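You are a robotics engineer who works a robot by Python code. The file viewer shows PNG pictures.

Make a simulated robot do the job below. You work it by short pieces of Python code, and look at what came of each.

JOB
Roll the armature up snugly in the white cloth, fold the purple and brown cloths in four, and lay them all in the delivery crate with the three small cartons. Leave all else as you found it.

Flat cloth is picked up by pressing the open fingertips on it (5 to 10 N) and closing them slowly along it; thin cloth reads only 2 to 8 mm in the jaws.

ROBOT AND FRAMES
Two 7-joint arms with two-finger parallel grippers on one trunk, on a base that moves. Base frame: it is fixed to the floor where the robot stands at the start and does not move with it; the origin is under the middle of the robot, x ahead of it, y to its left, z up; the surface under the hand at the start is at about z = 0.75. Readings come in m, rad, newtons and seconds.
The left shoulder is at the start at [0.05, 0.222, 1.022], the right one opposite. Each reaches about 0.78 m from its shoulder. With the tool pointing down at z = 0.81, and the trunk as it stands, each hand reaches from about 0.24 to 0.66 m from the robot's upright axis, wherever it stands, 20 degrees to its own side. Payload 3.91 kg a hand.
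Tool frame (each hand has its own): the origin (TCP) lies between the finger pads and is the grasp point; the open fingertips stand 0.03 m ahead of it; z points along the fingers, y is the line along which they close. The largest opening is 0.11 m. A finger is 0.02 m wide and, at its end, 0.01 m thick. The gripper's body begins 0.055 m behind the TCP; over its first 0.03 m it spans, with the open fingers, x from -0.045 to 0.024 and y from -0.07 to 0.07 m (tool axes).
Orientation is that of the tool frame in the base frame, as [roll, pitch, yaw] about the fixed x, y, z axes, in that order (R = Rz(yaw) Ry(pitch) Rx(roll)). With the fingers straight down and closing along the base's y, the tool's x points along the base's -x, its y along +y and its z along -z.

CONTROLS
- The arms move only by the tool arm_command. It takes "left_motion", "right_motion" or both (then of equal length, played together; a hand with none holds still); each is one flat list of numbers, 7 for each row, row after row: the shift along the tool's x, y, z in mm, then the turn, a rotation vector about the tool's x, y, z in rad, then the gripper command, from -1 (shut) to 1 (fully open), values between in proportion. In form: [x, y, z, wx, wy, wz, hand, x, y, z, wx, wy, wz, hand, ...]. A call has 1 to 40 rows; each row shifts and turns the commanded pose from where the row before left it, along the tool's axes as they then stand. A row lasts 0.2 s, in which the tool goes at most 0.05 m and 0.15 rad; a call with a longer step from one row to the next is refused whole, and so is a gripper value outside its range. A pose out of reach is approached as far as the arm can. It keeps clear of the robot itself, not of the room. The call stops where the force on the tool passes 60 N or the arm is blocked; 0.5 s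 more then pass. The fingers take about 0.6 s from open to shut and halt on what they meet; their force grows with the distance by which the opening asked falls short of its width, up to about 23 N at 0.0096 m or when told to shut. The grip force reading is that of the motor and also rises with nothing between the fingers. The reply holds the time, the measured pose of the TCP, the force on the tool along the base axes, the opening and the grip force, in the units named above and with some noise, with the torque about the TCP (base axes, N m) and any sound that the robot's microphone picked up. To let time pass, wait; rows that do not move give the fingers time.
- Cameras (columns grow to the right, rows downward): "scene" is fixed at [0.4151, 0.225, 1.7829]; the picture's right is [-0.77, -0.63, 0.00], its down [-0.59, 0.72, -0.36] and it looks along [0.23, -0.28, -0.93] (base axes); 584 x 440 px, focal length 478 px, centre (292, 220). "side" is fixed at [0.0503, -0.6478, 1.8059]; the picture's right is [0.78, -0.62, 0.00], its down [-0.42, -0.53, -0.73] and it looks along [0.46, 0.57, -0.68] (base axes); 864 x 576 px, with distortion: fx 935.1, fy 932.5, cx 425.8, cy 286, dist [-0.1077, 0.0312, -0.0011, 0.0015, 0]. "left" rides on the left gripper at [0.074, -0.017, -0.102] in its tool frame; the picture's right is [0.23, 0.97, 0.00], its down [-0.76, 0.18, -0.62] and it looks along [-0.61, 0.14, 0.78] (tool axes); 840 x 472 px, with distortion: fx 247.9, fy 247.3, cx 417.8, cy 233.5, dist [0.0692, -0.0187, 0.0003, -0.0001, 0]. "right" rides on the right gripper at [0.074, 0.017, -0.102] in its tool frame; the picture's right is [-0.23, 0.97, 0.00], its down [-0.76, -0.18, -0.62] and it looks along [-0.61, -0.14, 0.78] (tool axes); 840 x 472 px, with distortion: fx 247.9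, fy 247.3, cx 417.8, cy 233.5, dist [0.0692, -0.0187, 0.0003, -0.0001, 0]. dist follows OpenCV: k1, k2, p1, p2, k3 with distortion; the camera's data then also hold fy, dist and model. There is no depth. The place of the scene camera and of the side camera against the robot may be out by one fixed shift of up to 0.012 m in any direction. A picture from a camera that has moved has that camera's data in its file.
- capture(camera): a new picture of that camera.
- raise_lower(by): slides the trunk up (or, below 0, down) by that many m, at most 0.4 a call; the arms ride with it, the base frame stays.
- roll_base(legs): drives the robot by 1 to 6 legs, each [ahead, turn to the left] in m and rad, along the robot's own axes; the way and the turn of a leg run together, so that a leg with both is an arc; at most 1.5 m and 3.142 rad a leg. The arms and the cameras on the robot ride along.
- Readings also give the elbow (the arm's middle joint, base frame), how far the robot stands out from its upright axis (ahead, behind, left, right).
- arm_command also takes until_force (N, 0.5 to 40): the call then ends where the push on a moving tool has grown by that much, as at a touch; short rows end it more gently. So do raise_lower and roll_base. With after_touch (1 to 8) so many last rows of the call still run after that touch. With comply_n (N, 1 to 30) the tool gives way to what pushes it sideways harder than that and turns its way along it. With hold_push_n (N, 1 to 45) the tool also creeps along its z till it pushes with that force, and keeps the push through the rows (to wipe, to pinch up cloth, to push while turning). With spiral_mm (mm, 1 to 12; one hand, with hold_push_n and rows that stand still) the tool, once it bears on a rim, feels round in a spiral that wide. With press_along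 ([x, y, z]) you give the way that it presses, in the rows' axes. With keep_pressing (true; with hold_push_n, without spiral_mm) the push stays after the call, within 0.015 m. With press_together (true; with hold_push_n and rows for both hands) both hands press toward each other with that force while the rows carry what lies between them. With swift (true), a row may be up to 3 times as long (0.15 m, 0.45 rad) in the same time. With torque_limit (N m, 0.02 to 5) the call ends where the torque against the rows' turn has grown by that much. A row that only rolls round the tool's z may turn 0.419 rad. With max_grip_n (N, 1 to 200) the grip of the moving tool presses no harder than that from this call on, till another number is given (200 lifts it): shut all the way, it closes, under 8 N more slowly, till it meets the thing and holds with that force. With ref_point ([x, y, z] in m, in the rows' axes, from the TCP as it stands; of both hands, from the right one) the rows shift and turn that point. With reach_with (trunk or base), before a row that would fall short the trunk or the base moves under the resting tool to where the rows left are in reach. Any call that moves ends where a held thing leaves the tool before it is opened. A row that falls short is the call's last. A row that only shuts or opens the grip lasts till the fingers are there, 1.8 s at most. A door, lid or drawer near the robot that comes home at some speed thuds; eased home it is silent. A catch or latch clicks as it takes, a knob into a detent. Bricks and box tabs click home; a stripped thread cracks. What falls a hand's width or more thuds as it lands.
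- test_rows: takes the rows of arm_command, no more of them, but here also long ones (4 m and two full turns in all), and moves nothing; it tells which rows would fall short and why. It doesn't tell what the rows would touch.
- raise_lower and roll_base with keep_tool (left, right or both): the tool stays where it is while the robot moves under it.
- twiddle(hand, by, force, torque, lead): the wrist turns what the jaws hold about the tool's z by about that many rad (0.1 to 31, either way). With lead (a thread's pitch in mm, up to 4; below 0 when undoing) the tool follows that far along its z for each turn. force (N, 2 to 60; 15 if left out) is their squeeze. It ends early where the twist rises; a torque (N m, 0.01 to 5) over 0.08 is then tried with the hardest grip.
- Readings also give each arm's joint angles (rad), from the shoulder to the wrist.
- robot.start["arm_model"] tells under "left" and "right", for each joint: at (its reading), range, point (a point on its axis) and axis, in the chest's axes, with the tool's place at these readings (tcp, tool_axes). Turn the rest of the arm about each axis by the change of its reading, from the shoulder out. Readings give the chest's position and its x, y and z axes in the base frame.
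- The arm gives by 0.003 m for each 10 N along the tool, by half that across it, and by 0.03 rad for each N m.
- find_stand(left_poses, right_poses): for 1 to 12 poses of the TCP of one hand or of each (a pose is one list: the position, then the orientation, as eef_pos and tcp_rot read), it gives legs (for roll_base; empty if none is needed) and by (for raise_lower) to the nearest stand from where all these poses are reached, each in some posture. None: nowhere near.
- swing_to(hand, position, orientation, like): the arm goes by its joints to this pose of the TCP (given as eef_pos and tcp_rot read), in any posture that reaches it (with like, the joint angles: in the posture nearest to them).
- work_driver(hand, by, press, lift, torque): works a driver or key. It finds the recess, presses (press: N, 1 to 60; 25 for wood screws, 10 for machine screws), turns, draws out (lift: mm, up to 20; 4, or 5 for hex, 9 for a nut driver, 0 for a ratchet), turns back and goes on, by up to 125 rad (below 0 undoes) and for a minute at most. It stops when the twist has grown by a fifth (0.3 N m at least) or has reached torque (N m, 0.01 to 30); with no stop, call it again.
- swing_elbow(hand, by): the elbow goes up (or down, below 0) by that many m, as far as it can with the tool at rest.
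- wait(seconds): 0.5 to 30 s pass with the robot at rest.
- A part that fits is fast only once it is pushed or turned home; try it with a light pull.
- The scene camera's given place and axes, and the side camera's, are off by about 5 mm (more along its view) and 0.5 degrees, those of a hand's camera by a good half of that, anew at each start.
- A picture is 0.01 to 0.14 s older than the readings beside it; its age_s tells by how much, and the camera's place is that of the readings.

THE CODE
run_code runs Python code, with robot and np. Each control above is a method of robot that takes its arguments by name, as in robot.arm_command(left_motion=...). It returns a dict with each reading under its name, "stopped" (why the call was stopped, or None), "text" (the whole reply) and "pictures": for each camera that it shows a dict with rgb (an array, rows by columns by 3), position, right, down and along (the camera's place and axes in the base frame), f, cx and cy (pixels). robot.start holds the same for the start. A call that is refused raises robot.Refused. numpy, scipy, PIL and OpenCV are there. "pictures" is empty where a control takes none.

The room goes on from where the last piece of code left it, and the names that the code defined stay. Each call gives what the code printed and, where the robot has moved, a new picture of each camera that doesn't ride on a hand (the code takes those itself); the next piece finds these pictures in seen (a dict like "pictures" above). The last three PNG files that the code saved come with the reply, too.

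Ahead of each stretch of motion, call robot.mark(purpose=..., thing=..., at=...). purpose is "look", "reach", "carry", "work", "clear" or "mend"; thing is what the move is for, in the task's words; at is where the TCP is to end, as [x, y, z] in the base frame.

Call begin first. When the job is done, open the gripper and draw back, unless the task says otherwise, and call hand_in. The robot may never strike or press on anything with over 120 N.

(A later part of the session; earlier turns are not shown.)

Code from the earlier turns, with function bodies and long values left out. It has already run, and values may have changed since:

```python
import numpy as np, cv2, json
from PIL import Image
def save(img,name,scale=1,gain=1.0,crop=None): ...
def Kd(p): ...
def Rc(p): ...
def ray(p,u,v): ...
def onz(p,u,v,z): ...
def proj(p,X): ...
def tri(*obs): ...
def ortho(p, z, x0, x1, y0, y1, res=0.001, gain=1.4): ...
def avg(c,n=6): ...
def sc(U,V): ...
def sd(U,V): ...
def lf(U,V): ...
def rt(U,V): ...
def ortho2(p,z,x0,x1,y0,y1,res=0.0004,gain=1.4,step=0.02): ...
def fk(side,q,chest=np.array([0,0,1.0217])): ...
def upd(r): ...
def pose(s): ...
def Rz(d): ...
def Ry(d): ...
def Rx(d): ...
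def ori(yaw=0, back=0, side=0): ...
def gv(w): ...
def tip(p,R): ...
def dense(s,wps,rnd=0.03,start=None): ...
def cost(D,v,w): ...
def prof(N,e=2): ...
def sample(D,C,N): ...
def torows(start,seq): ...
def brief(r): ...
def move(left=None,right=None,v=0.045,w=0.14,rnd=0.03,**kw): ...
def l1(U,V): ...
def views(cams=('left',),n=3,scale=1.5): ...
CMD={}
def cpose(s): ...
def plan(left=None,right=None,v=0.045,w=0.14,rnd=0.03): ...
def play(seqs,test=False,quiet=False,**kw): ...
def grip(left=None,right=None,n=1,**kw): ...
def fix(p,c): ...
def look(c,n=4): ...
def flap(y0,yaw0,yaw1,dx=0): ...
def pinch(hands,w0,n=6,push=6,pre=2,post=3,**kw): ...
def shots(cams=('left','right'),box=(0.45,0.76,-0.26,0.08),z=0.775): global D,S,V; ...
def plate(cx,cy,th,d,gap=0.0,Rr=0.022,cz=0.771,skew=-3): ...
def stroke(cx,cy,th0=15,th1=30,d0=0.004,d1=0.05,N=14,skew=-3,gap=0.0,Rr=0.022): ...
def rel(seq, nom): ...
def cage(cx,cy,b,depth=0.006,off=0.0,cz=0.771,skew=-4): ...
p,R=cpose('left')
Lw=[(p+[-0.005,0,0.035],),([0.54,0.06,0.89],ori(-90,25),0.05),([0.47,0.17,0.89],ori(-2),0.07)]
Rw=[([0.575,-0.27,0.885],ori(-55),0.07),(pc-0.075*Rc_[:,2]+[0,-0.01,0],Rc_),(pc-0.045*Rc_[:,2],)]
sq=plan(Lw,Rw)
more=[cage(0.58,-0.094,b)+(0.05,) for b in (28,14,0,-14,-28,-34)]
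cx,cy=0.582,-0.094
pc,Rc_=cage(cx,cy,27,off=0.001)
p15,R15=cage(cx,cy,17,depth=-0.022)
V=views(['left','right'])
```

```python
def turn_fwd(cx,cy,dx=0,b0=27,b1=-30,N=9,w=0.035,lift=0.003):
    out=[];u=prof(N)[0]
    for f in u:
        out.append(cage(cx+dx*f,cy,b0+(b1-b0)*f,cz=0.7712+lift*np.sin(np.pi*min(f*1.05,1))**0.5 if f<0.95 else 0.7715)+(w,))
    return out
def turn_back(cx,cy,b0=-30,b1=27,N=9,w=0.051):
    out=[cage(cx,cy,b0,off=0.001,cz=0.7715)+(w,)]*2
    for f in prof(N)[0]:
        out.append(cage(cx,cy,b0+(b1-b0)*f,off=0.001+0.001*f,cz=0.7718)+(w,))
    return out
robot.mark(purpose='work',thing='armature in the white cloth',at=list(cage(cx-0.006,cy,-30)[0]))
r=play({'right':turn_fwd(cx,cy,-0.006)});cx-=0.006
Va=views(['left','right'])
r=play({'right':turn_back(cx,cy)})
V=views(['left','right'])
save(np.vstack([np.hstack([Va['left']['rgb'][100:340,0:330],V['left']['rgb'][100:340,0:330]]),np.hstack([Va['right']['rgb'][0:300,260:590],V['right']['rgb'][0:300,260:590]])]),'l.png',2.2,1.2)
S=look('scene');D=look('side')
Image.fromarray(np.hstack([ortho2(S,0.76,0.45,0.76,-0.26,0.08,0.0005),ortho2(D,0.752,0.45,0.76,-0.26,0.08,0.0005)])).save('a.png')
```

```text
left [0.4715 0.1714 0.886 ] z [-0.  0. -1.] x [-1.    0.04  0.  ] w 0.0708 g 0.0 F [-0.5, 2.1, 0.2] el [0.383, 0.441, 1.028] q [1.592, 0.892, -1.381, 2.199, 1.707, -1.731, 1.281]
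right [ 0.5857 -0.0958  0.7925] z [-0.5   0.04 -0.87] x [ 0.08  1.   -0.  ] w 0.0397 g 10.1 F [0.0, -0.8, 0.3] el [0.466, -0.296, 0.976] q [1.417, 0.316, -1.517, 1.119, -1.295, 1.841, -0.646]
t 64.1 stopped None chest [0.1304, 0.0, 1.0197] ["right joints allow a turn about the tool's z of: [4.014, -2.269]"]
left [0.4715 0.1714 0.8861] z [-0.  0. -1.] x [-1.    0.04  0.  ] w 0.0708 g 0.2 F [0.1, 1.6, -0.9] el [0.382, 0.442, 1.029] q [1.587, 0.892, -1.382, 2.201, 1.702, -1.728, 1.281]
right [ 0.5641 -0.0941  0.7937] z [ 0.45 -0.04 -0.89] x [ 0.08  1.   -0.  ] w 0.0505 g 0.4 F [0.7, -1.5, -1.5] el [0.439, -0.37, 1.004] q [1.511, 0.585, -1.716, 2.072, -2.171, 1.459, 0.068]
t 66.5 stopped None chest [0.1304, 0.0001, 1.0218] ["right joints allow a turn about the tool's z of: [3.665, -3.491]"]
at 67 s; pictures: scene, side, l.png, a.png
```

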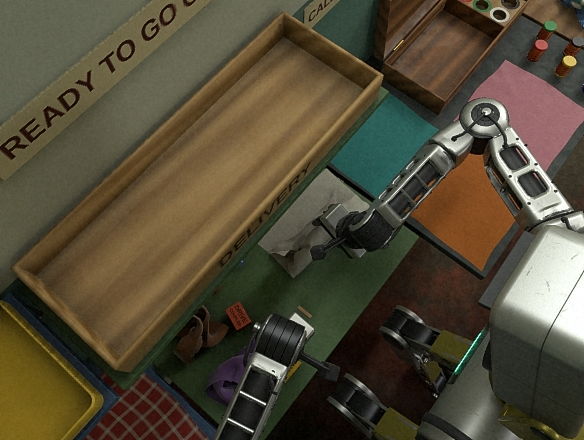

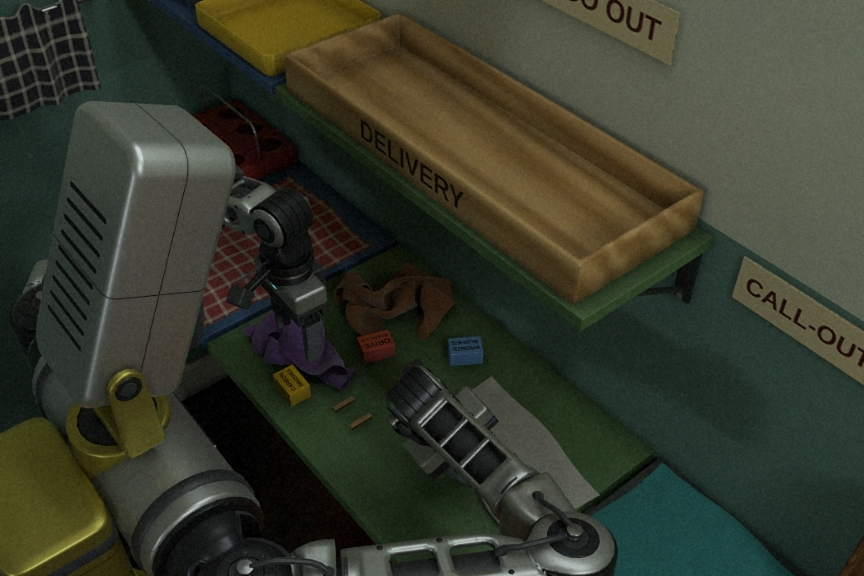

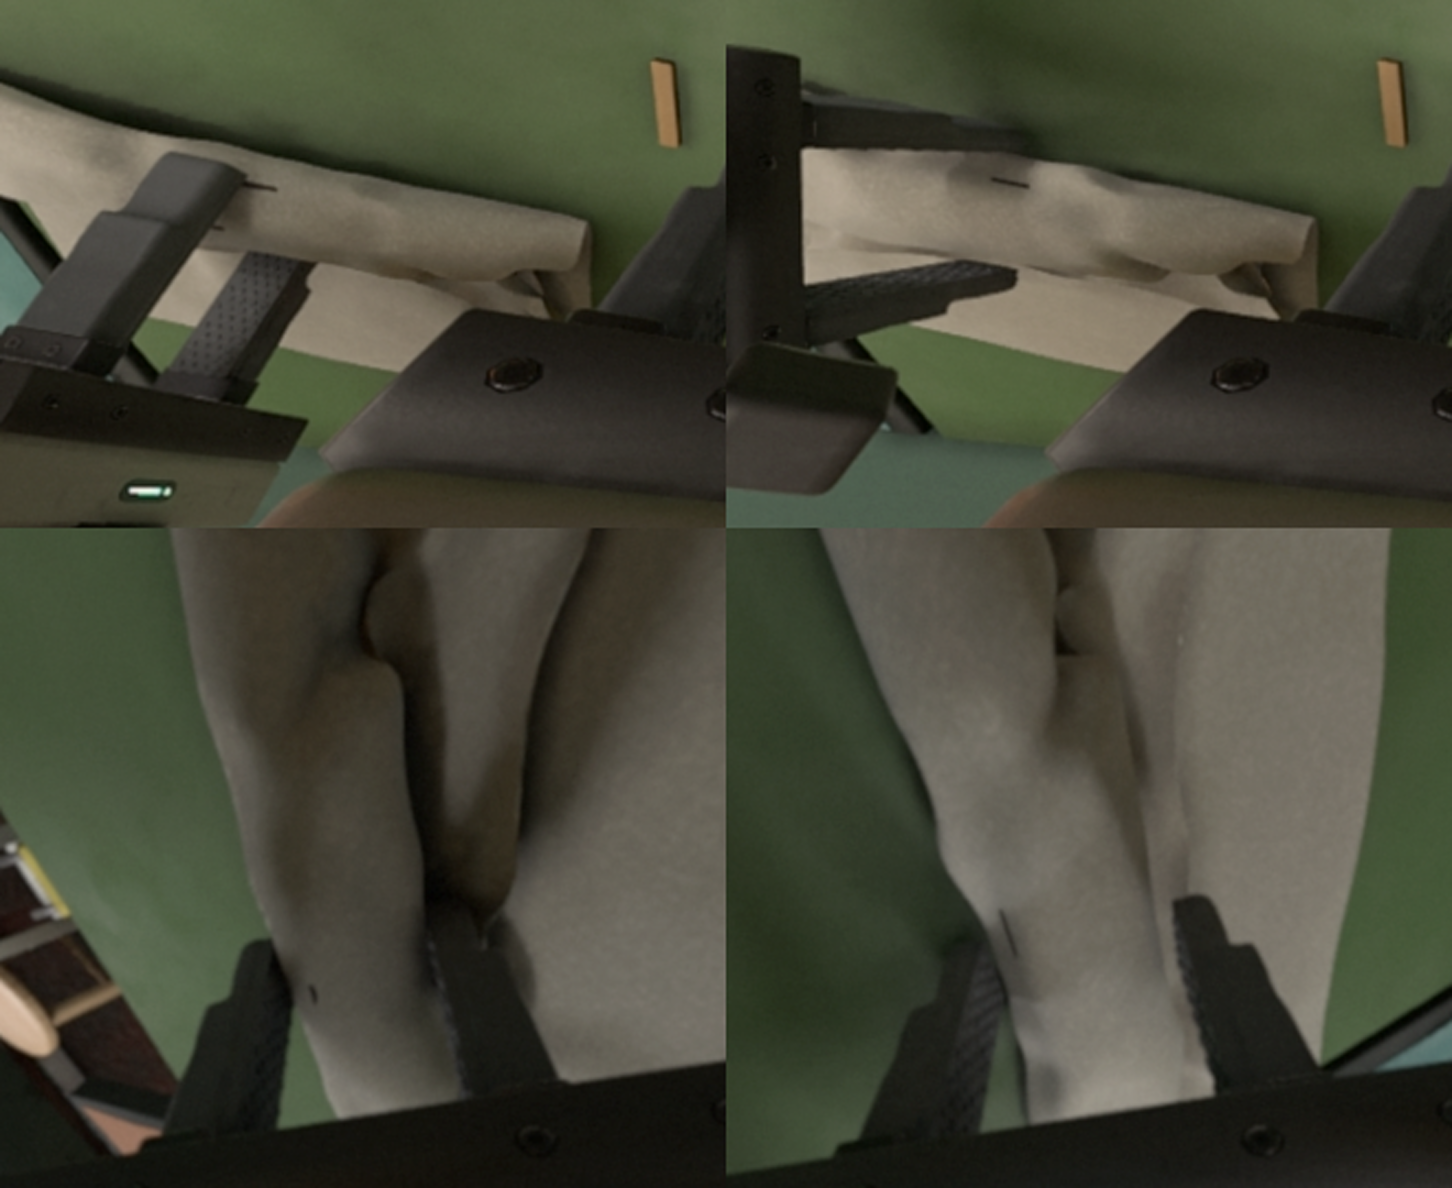

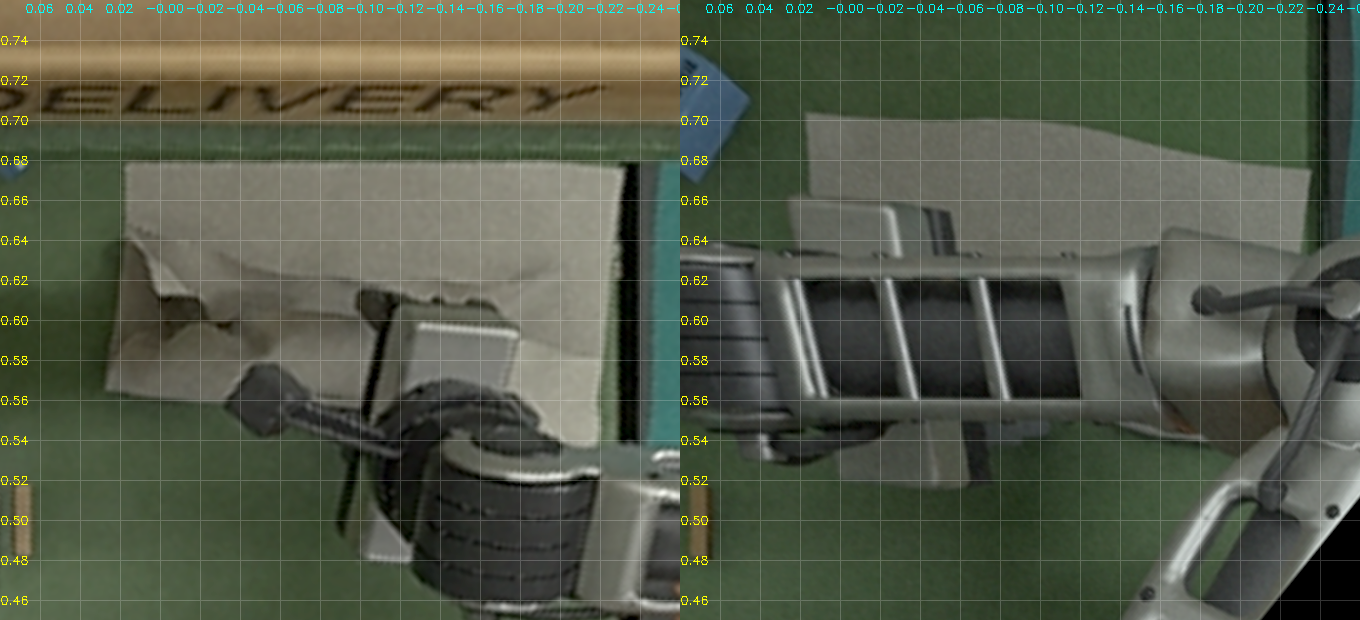

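```python
robot.mark(purpose='work',thing='armature in the white cloth',at=list(cage(cx+0.026,cy,-30)[0]))
sq=[cage(cx+0.001,cy,27,cz=0.7714)+(0.035,)]*2+turn_fwd(cx+0.001,cy,0.025,N=10,lift=0.003)
t=play({'right':sq},test=True)
if 'every row' in t['text']:
    r=play({'right':sq});cx+=0.026
    Va=views(['left','right']);Sa=look('scene');Da=look('side')
    r=play({'right':turn_back(cx,cy,w=0.054)})
    V=views(['left','right'])
    save(np.vstack([np.hstack([Va['left']['rgb'][100:340,0:330],V['left']['rgb'][100:340,0:330]]),np.hstack([Va['right']['rgb'][0:300,260:590],V['right']['rgb'][0:300,260:590]])]),'l.png',2.2,1.2)
    S=look('scene');D=look('side')
    Image.fromarray(np.vstack([np.hstack([ortho2(s_,0.76,0.5,0.76,-0.26,0.08,0.0005),ortho2(d_,0.752,0.5,0.76,-0.26,0.08,0.0005)]) for s_,d_ in((Sa,Da),(S,D))])).save('a.png')
```

```text
12 rows: every row is in reach
left [0.4715 0.1712 0.8861] z [-0.  0. -1.] x [-1.    0.04  0.  ] w 0.0708 g 0.1 F [-0.5, 1.3, -1.3] el [0.382, 0.441, 1.029] q [1.587, 0.892, -1.382, 2.201, 1.702, -1.728, 1.281]
right [ 0.611  -0.0965  0.7925] z [-0.5   0.04 -0.87] x [ 0.08  1.   -0.  ] w 0.0397 g 11.1 F [-2.1, -1.5, -2.3] el [0.472, -0.271, 0.984] q [1.44, 0.232, -1.553, 0.922, -1.293, 1.857, -0.764]
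t 69.3 stopped None chest [0.1303, 0.0001, 1.0219] ["right joints allow a turn about the tool's z of: [3.84, -2.269]"]
left [0.4715 0.1714 0.8861] z [-0.  0. -1.] x [-1.    0.04  0.  ] w 0.0708 g 0.1 F [0.7, 0.5, -1.0] el [0.382, 0.442, 1.03] q [1.583, 0.894, -1.386, 2.203, 1.696, -1.724, 1.281]
right [ 0.5901 -0.0949  0.7934] z [ 0.45 -0.03 -0.89] x [0.07 1.   0.  ] w 0.0534 g 0.1 F [0.4, -1.8, 0.3] el [0.441, -0.367, 1.008] q [1.524, 0.572, -1.726, 1.974, -2.15, 1.396, -0.003]
t 72.3 stopped None chest [0.1303, 0.0, 1.0239] ["right joints allow a turn about the tool's z of: [3.665, -3.316]"]
at 72 s; pictures: scene, side, l.png, a.png
```

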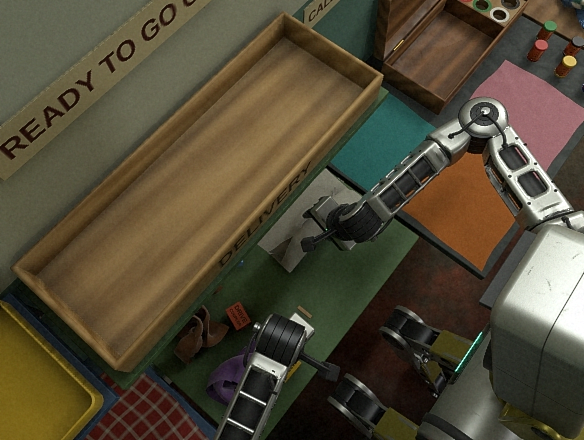

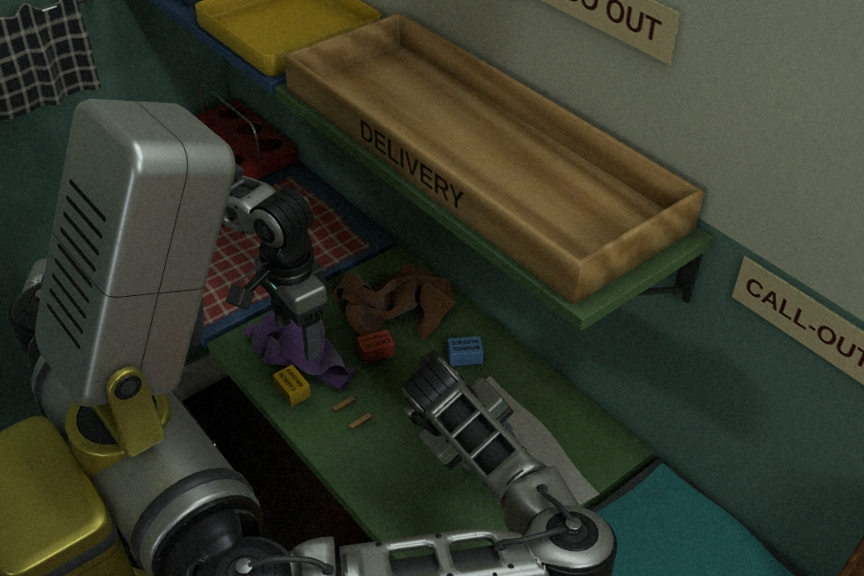

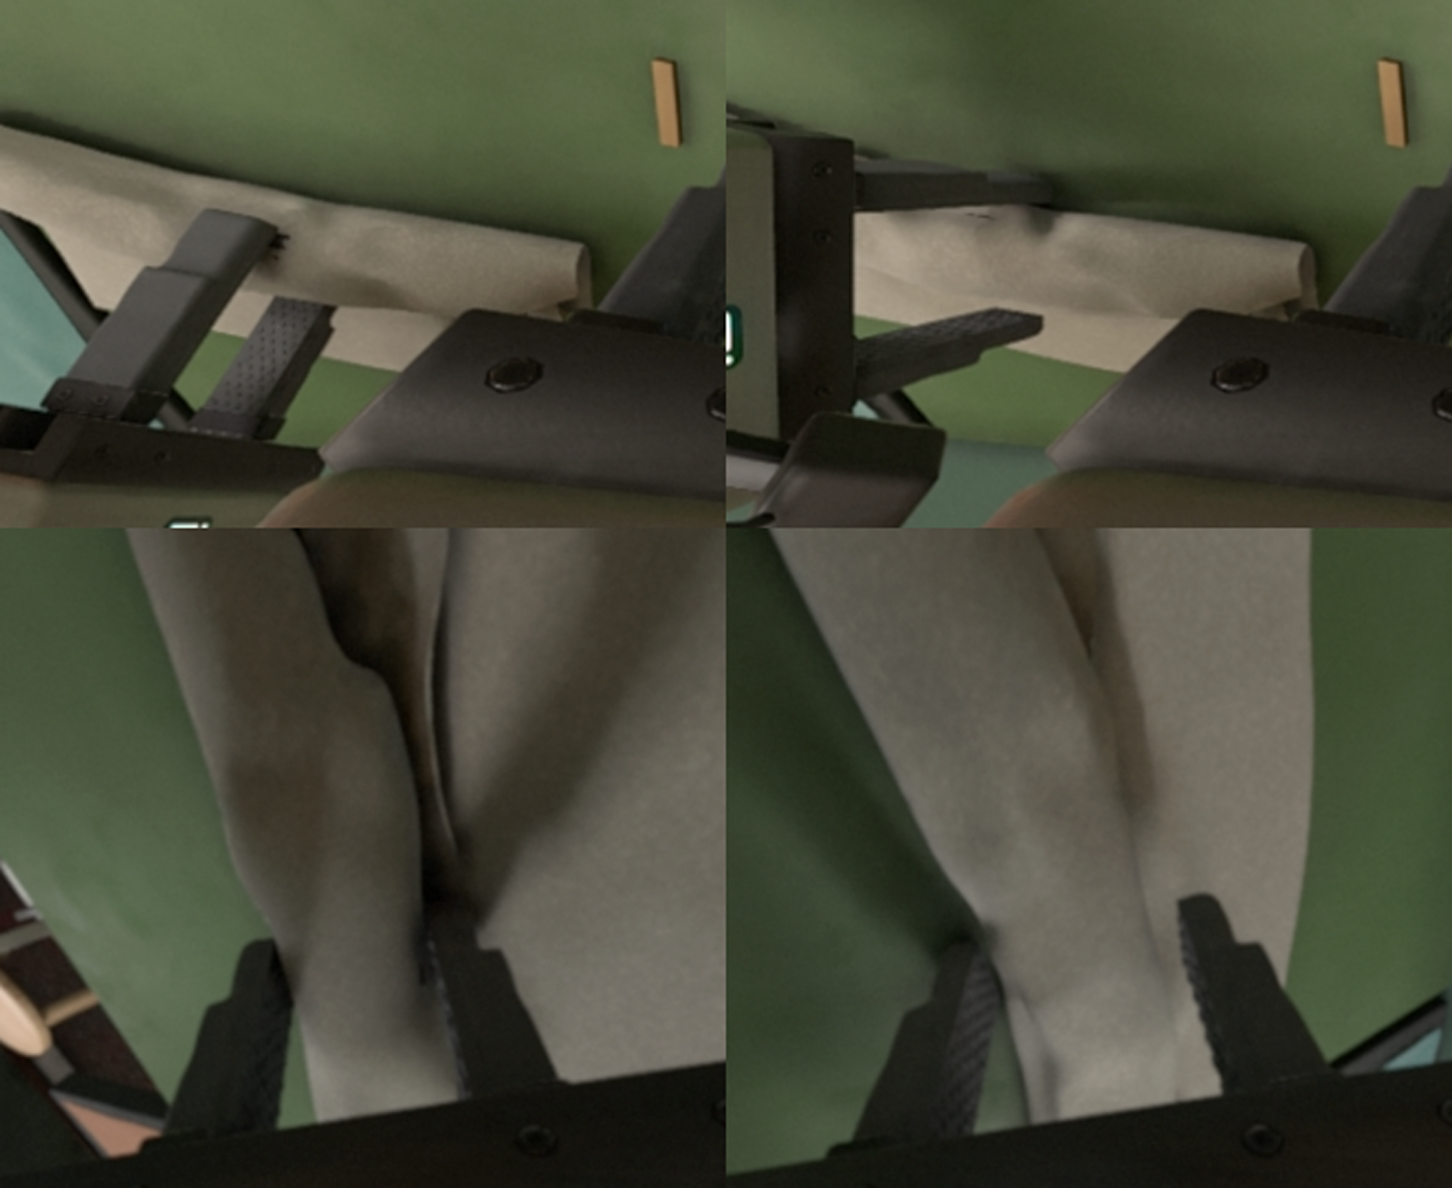

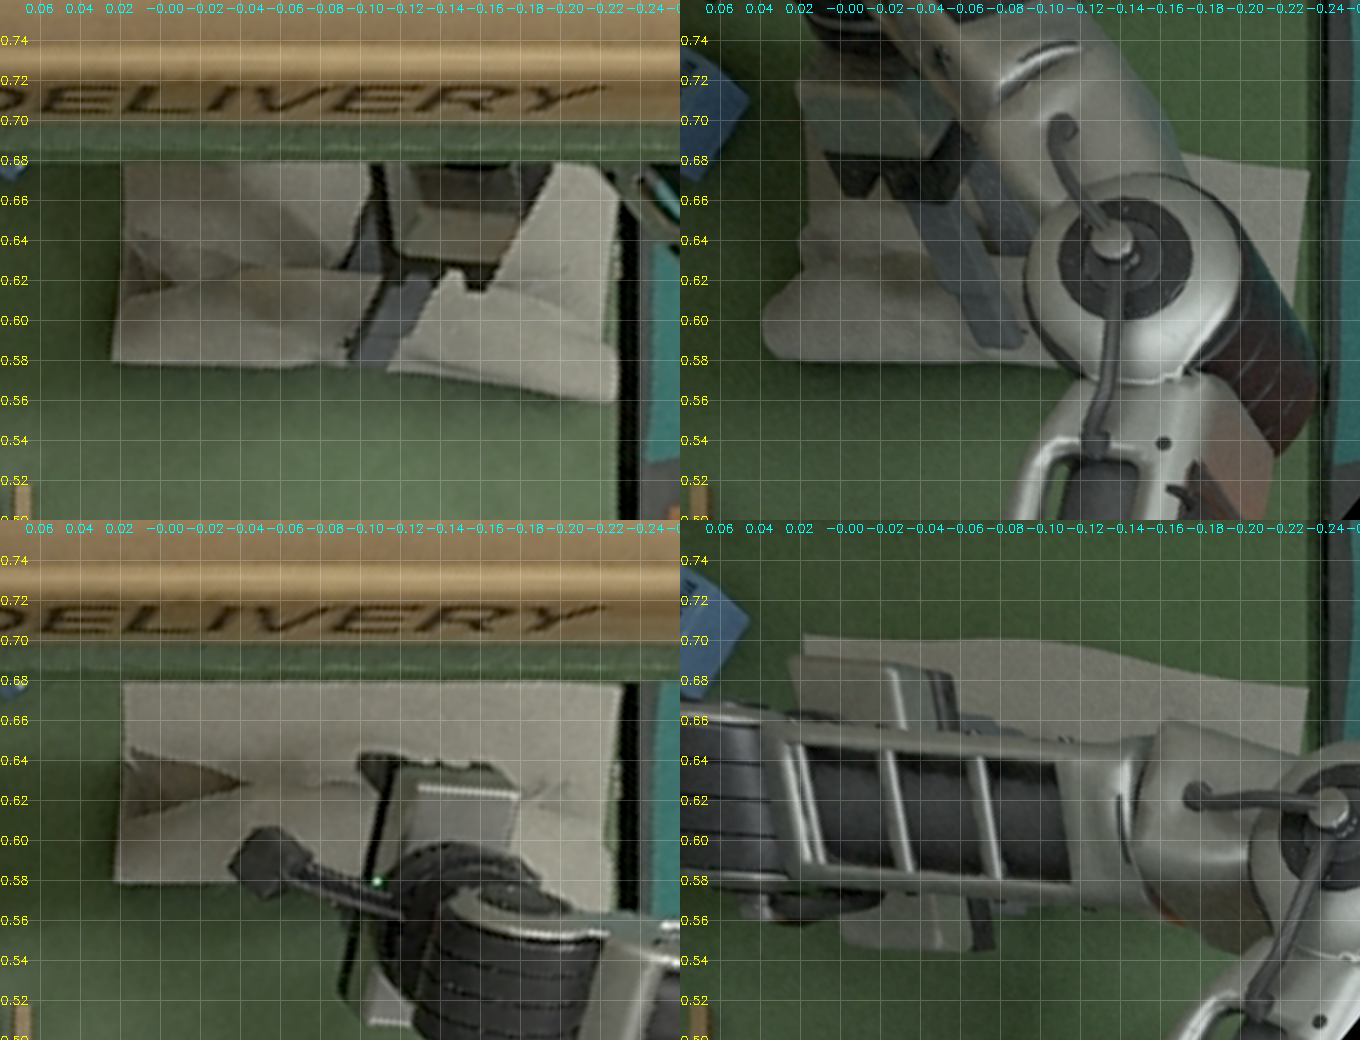

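```python
def cycle(dx,b1=-28,lift=0.003,back=True,wg=0.035,wo=0.054):
    global cx
    robot.mark(purpose='work',thing='armature in the white cloth',at=list(cage(cx+dx,cy,b1)[0]))
    sq=[cage(cx+0.001,cy,27,cz=0.7714)+(wg,)]*2+turn_fwd(cx+0.001,cy,dx-0.001,b1=b1,N=9,lift=lift,w=wg)
    t=play({'right':sq},test=True)
    assert 'every row' in t['text']
    r=play({'right':sq});cx+=dx
    Va=views(['left','right']);Sa=look('scene');Da=look('side')
    if back:r=play({'right':turn_back(cx,cy,b0=b1,w=wo,N=8)})
    V=views(['left','right'])
    save(np.vstack([np.hstack([Va['left']['rgb'][100:340,0:330],V['left']['rgb'][100:340,0:330]]),np.hstack([Va['right']['rgb'][0:300,260:590],V['right']['rgb'][0:300,260:590]])]),'l.png',2.2,1.2)
    S=look('scene');D=look('side')
    Image.fromarray(np.vstack([np.hstack([ortho2(s_,0.76,0.5,0.76,-0.26,0.08,0.0005),ortho2(d_,0.752,0.5,0.76,-0.26,0.08,0.0005)]) for s_,d_ in((Sa,Da),(S,D))])).save('a.png')
cycle(0.022,b1=-26)
```

```text
11 rows: every row is in reach
left [0.4715 0.1712 0.8861] z [-0.  0. -1.] x [-1.    0.04  0.  ] w 0.0708 g 0.0 F [0.5, 0.4, -1.5] el [0.382, 0.442, 1.03] q [1.583, 0.892, -1.386, 2.203, 1.695, -1.724, 1.281]
right [ 0.6313 -0.0963  0.7921] z [-0.44  0.03 -0.9 ] x [ 0.08  1.   -0.  ] w 0.0397 g 10.2 F [-3.5, -2.3, -2.2] el [0.474, -0.26, 0.99] q [1.457, 0.192, -1.574, 0.836, -1.33, 1.82, -0.819]
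t 75.0 stopped None chest [0.1304, -0.0001, 1.0239] ["right joints allow a turn about the tool's z of: [3.84, -2.094]"]
left [0.4714 0.1714 0.8861] z [-0.  0. -1.] x [-1.    0.04  0.  ] w 0.0708 g 0.1 F [-0.3, 0.8, -0.8] el [0.383, 0.441, 1.027] q [1.593, 0.89, -1.377, 2.199, 1.71, -1.733, 1.281]
right [ 0.611  -0.0941  0.7948] z [ 0.45 -0.04 -0.89] x [0.08 1.   0.  ] w 0.0536 g 0.4 F [-0.6, -1.5, -0.4] el [0.445, -0.359, 1.018] q [1.585, 0.545, -1.768, 1.895, -2.101, 1.344, -0.035]
t 77.6 stopped None chest [0.1302, 0.0001, 1.0184] ["right joints allow a turn about the tool's z of: [3.665, -3.142]"]
at 78 s; pictures: scene, side, l.png, a.png
```

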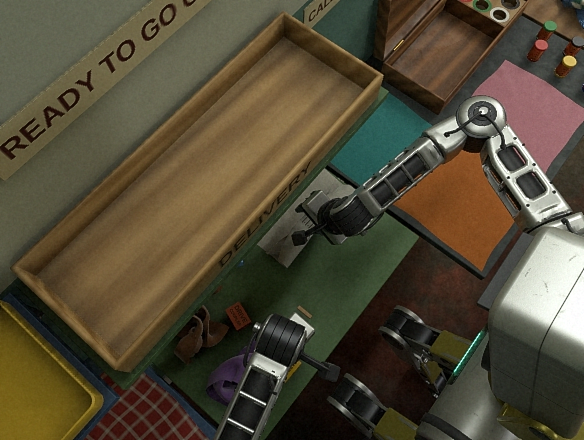

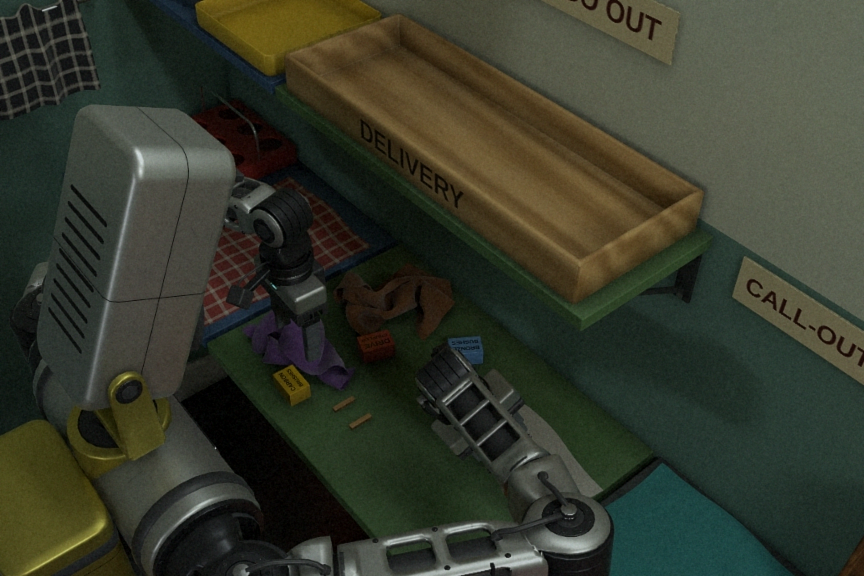

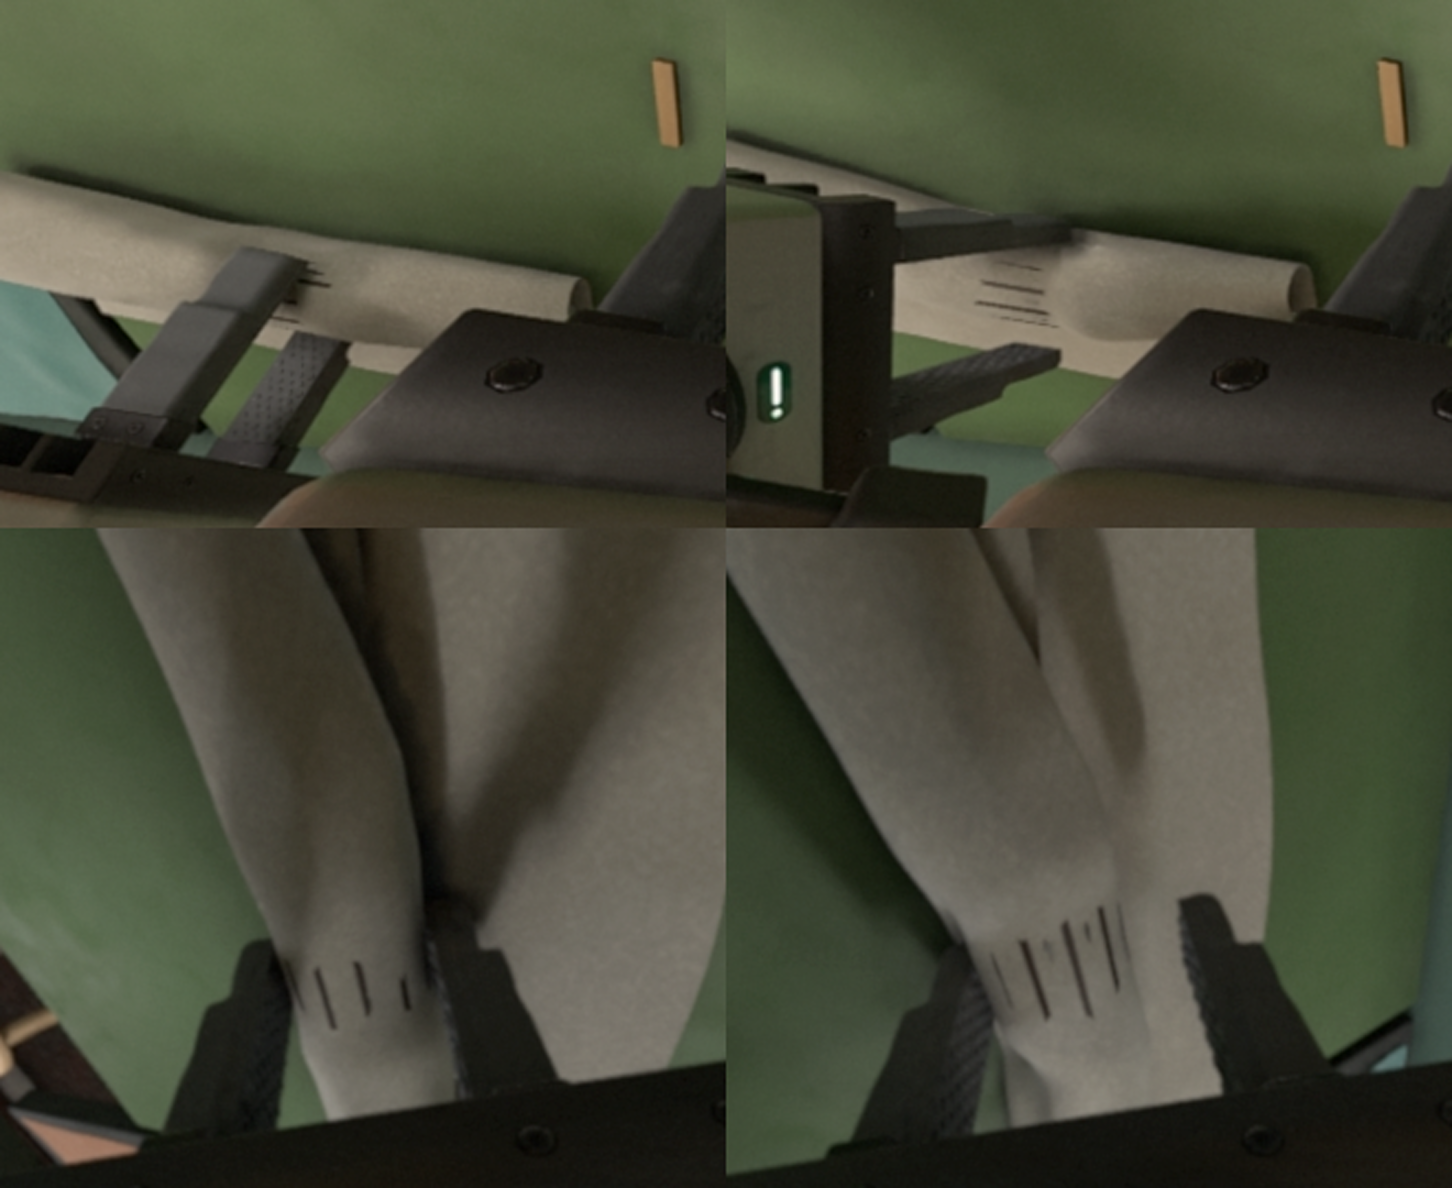

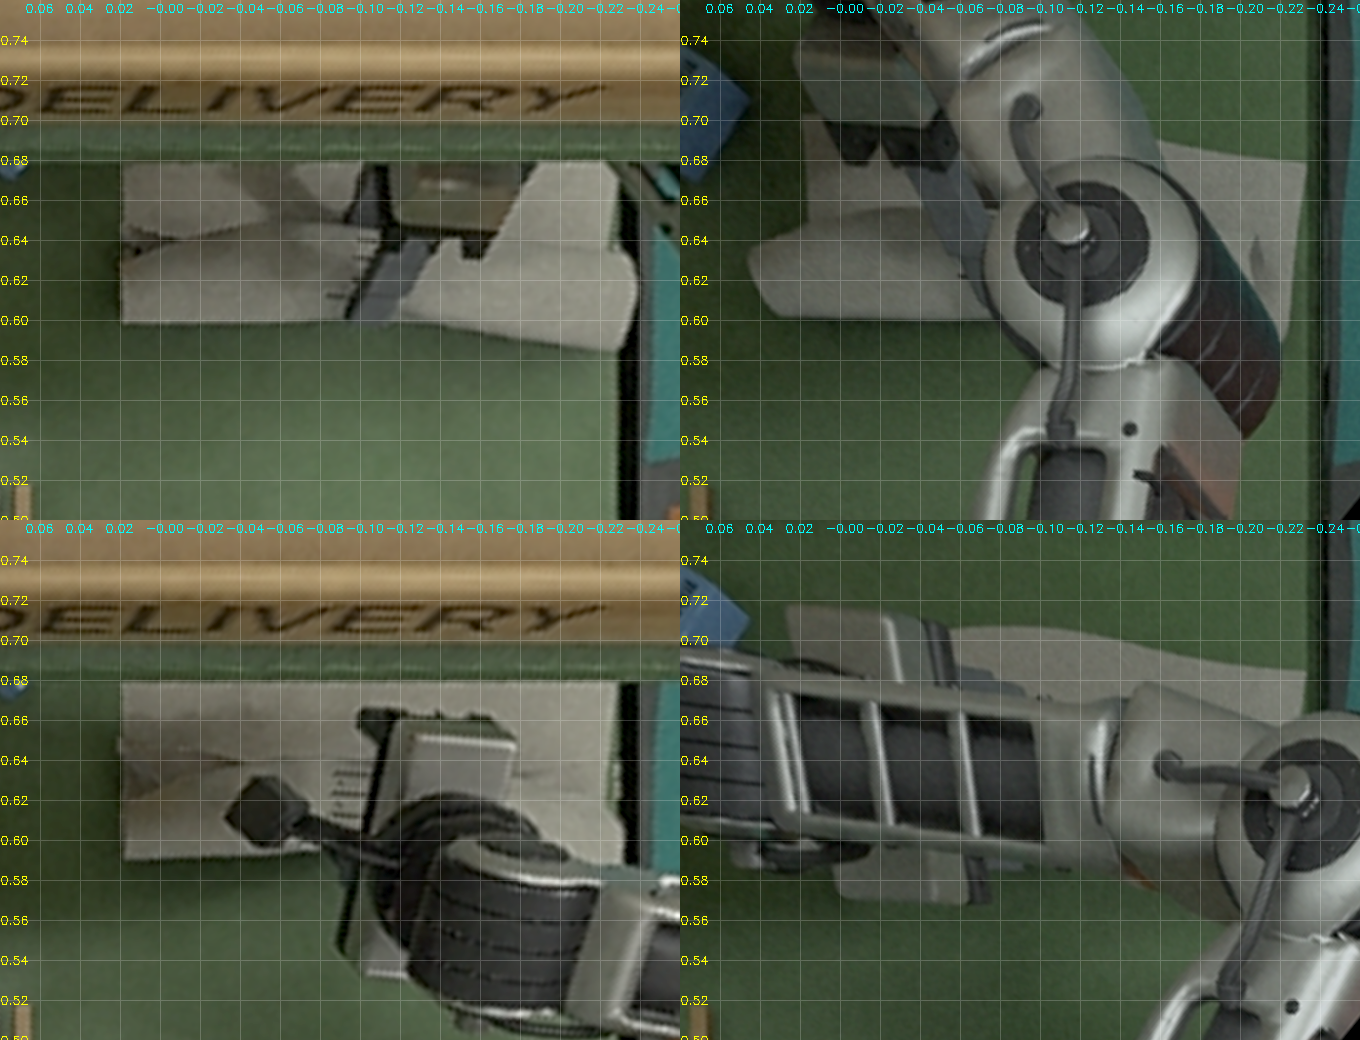

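```python
def turn_fwd(cx,cy,dx=0,b0=28,b1=-31,N=9,w=0.035,lift=0.003):
    out=[];u=prof(N)[0]
    for f in u:
        out.append(cage(cx+dx*f,cy,b0+(b1-b0)*f,cz=0.7715+lift*min(1,4*f,0.45+3*(1-f)))+(w,))
    return out
def turn_back(cx,cy,b0=-31,b1=28,N=8,w=0.049):
    out=[cage(cx,cy,b0,off=-0.003,cz=0.7732)+(w,)]*2
    for f in prof(N)[0]:
        out.append(cage(cx,cy,b0+(b1-b0)*f,off=-0.003+0.003*f,cz=0.7732-0.0012*f)+(w,))
    return out
def cycle(dx,b1=-31,lift=0.004,back=True,wg=0.035,wo=0.049,x0=0.0):
    global cx
    robot.mark(purpose='work',thing='armature in the white cloth',at=list(cage(cx+dx,cy,b1)[0]))
    sq=[cage(cx+x0,cy,28,cz=0.7716)+(wg,)]*2+turn_fwd(cx+x0,cy,dx-x0,b1=b1,N=9,lift=lift,w=wg)
    t=play({'right':sq},test=True)
    assert 'every row' in t['text']
    r=play({'right':sq});cx+=dx
    Va=views(['left','right']);Sa=look('scene');Da=look('side')
    if back:r=play({'right':turn_back(cx,cy,b0=b1,w=wo,N=8)})
    V=views(['left','right'])
    save(np.vstack([np.hstack([Va['left']['rgb'][100:340,0:330],V['left']['rgb'][100:340,0:330]]),np.hstack([Va['right']['rgb'][0:300,260:590],V['right']['rgb'][0:300,260:590]])]),'l.png',2.2,1.2)
    S=look('scene');D=look('side')
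    Image.fromarray(np.vstack([np.hstack([ortho2(s_,0.76,0.48,0.74,-0.26,0.08,0.0005),ortho2(d_,0.752,0.48,0.74,-0.26,0.08,0.0005)]) for s_,d_ in((Sa,Da),(S,D))])).save('a.png')
cycle(-0.034,x0=-0.002)
```

```text
11 rows: every row is in reach
left [0.4717 0.1713 0.886 ] z [-0.  0. -1.] x [-1.    0.04  0.  ] w 0.0708 g 0.0 F [-0.3, 0.7, -0.7] el [0.383, 0.441, 1.027] q [1.593, 0.89, -1.377, 2.199, 1.71, -1.733, 1.281]
right [ 0.5994 -0.0958  0.7928] z [-0.51  0.04 -0.86] x [0.08 1.   0.  ] w 0.0394 g 10.5 F [0.5, -1.0, -2.8] el [0.471, -0.281, 0.988] q [1.468, 0.264, -1.607, 0.993, -1.22, 1.834, -0.728]
t 80.5 stopped None chest [0.1305, 0.0, 1.0184] ["right joints allow a turn about the tool's z of: [3.84, -2.269]"]
Traceback (most recent call last):
  File "code34", line 25, in <module>
    cycle(-0.034,x0=-0.002)
    ~~~~~^^^^^^^^^^^^^^^^^^
  File "code34", line 20, in cycle
    if back:r=play({'right':turn_back(cx,cy,b0=b1,w=wo,N=8)})
              ~~~~^^^^^^^^^^^^^^^^^^^^^^^^^^^^^^^^^^^^^^^^^^^
  File "code9", line 21, in play
    r=upd(robot.arm_command(**{s+'_motion':x[7*i:7*(i+40)] for s,x in rows.items()},**kw))
          ~~~~~~~~~~~~~~~~~^^^^^^^^^^^^^^^^^^^^^^^^^^^^^^^^^^^^^^^^^^^^^^^^^^^^^^^^^^^^^^
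Refused: row 5 steps farther than a row can; nothing moved
at 81 s; pictures: scene, side
```

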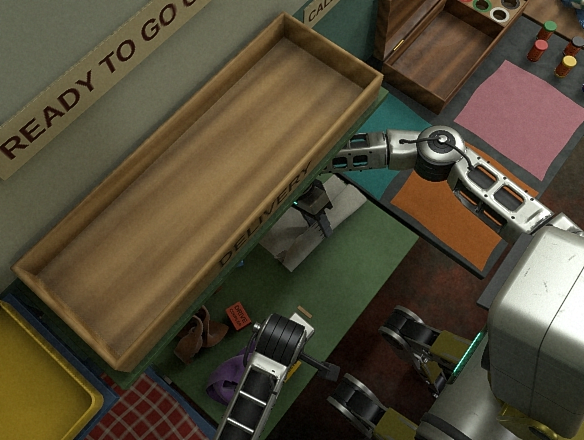

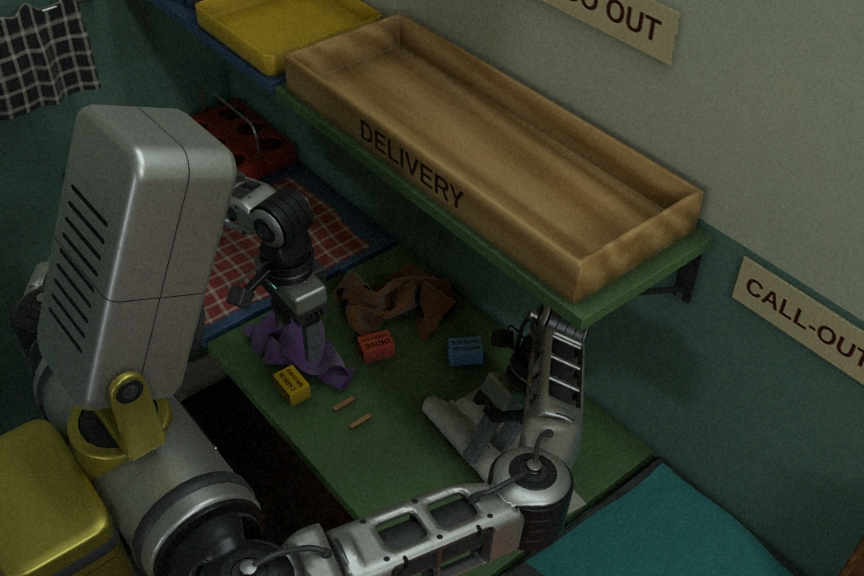

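```python
def rollpics(box=(0.48,0.74,-0.26,0.08)):
    global V,S,D
    V=views(['left','right']);S=look('scene');D=look('side')
    save(np.hstack([V['left']['rgb'][60:360,0:330],V['right']['rgb'][0:300,230:620]]),'l.png',2.2,1.2)
    Image.fromarray(np.hstack([ortho2(S,0.756,*box,0.0005),ortho2(D,0.752,*box,0.0005)])).save('a.png')
rollpics();print(cx,CMD['right'][0],pose('right')[0])
```

```text
0.59 [ 0.6023308  -0.09486225  0.79387202] [ 0.5994 -0.0958  0.7928]
at 81 s; pictures: l.png, a.png
```

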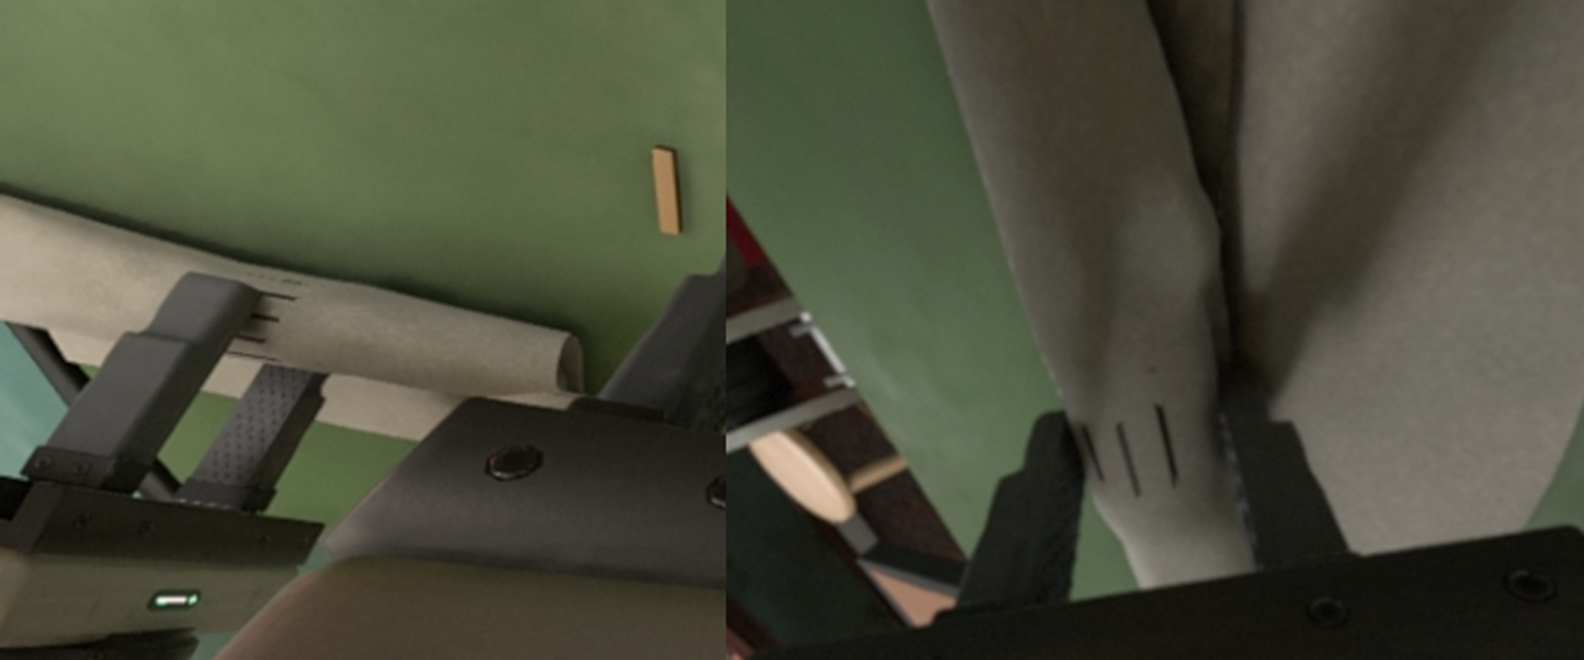

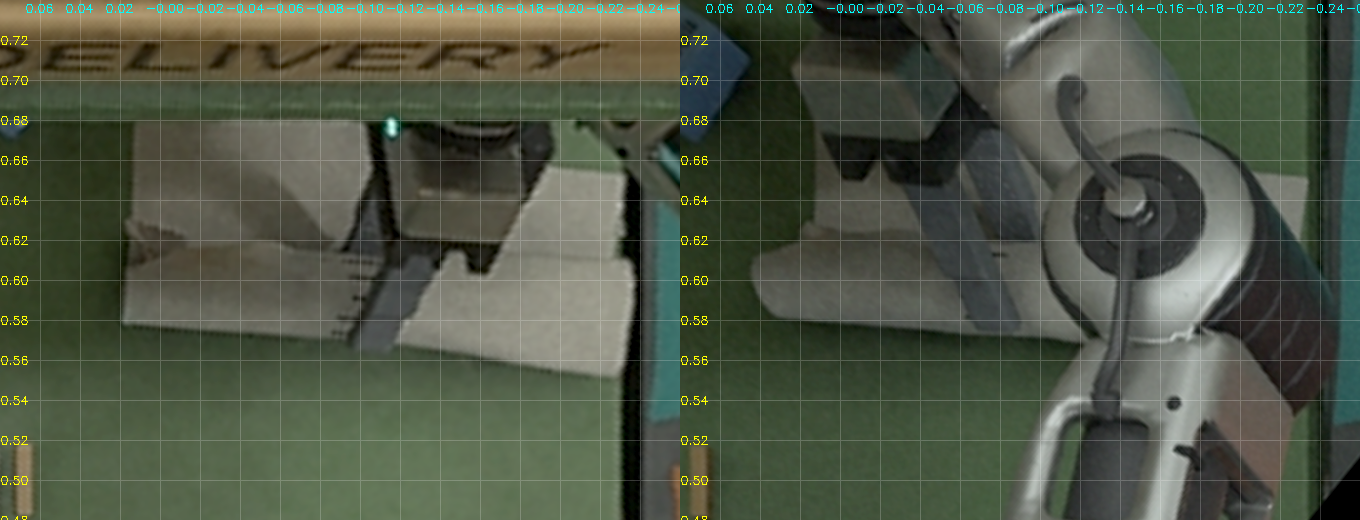

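```python
def regrip(cx,cy,b0=-31,b1=28,wo=0.062,wg=0.034):
    out=[cage(cx,cy,b0,off=-0.005,cz=0.7738)+(wo,),cage(cx,cy,b0+6,off=-0.009,cz=0.775)+(wo,)]
    for f,off,cz in((0.38,-0.008,0.776),(0.72,-0.006,0.7775),(0.95,-0.005,0.779)):
        out.append(cage(cx,cy,b0+(b1-b0)*f,off=off,cz=cz)+(wo,))
    out.append(cage(cx,cy,b1,off=-0.002,cz=0.7745)+(0.048,))
    out+=[cage(cx,cy,b1,cz=0.7722)+(wg,)]*2
    return out
def cycle2(dx,b0=-31,b1=-31,lift=0.005,wg=0.034):
    global cx
    robot.mark(purpose='work',thing='armature in the white cloth',at=list(cage(cx+dx,cy,b1)[0]))
    r=play({'right':regrip(cx-0.002,cy,b0=b0,wg=wg)},swift=True)
    Va=views(['left','right']);Sa=look('scene');Da=look('side')
    r=play({'right':turn_fwd(cx-0.002,cy,dx+0.002,b1=b1,N=9,lift=lift,w=wg)});cx+=dx
    V=views(['left','right'])
    save(np.vstack([np.hstack([Va['left']['rgb'][100:340,0:330],V['left']['rgb'][100:340,0:330]]),np.hstack([Va['right']['rgb'][0:300,260:590],V['right']['rgb'][0:300,260:590]])]),'l.png',2.2,1.2)
    S=look('scene');D=look('side')
    Image.fromarray(np.vstack([np.hstack([ortho2(s_,0.756,0.5,0.72,-0.26,0.08,0.0005),ortho2(d_,0.752,0.5,0.72,-0.26,0.08,0.0005)]) for s_,d_ in((Sa,Da),(S,D))])).save('a.png')
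cycle2(0.0)
```

```text
left [0.4712 0.1715 0.8862] z [-0.  0. -1.] x [-1.    0.04  0.  ] w 0.0708 g 0.0 F [1.8, -0.1, -0.7] el [0.383, 0.441, 1.027] q [1.593, 0.892, -1.379, 2.199, 1.71, -1.733, 1.281]
right [ 0.5729 -0.0937  0.7955] z [ 0.47 -0.04 -0.88] x [0.08 1.   0.  ] w 0.0394 g 11.4 F [-2.7, -1.7, 4.9] el [0.441, -0.367, 1.019] q [1.588, 0.572, -1.785, 2.053, -2.147, 1.4, 0.087]
t 82.2 stopped None chest [0.13, 0.0001, 1.0185] ["right joints allow a turn about the tool's z of: [3.665, -3.491]"]
left [0.4714 0.1712 0.8861] z [-0.  0. -1.] x [-1.    0.04  0.  ] w 0.0708 g 0.0 F [1.7, -0.7, -0.3] el [0.383, 0.441, 1.027] q [1.593, 0.89, -1.377, 2.199, 1.71, -1.733, 1.281]
right [ 0.5998 -0.096   0.7953] z [-0.52  0.04 -0.85] x [0.08 1.   0.  ] w 0.0394 g 11.5 F [-1.9, -1.9, 0.8] el [0.472, -0.28, 0.989] q [1.475, 0.262, -1.614, 0.986, -1.21, 1.838, -0.731]
t 84.6 stopped None chest [0.1302, -0.0001, 1.0184] ["right joints allow a turn about the tool's z of: [3.84, -2.269]"]
at 85 s; pictures: scene, side, l.png, a.png
```

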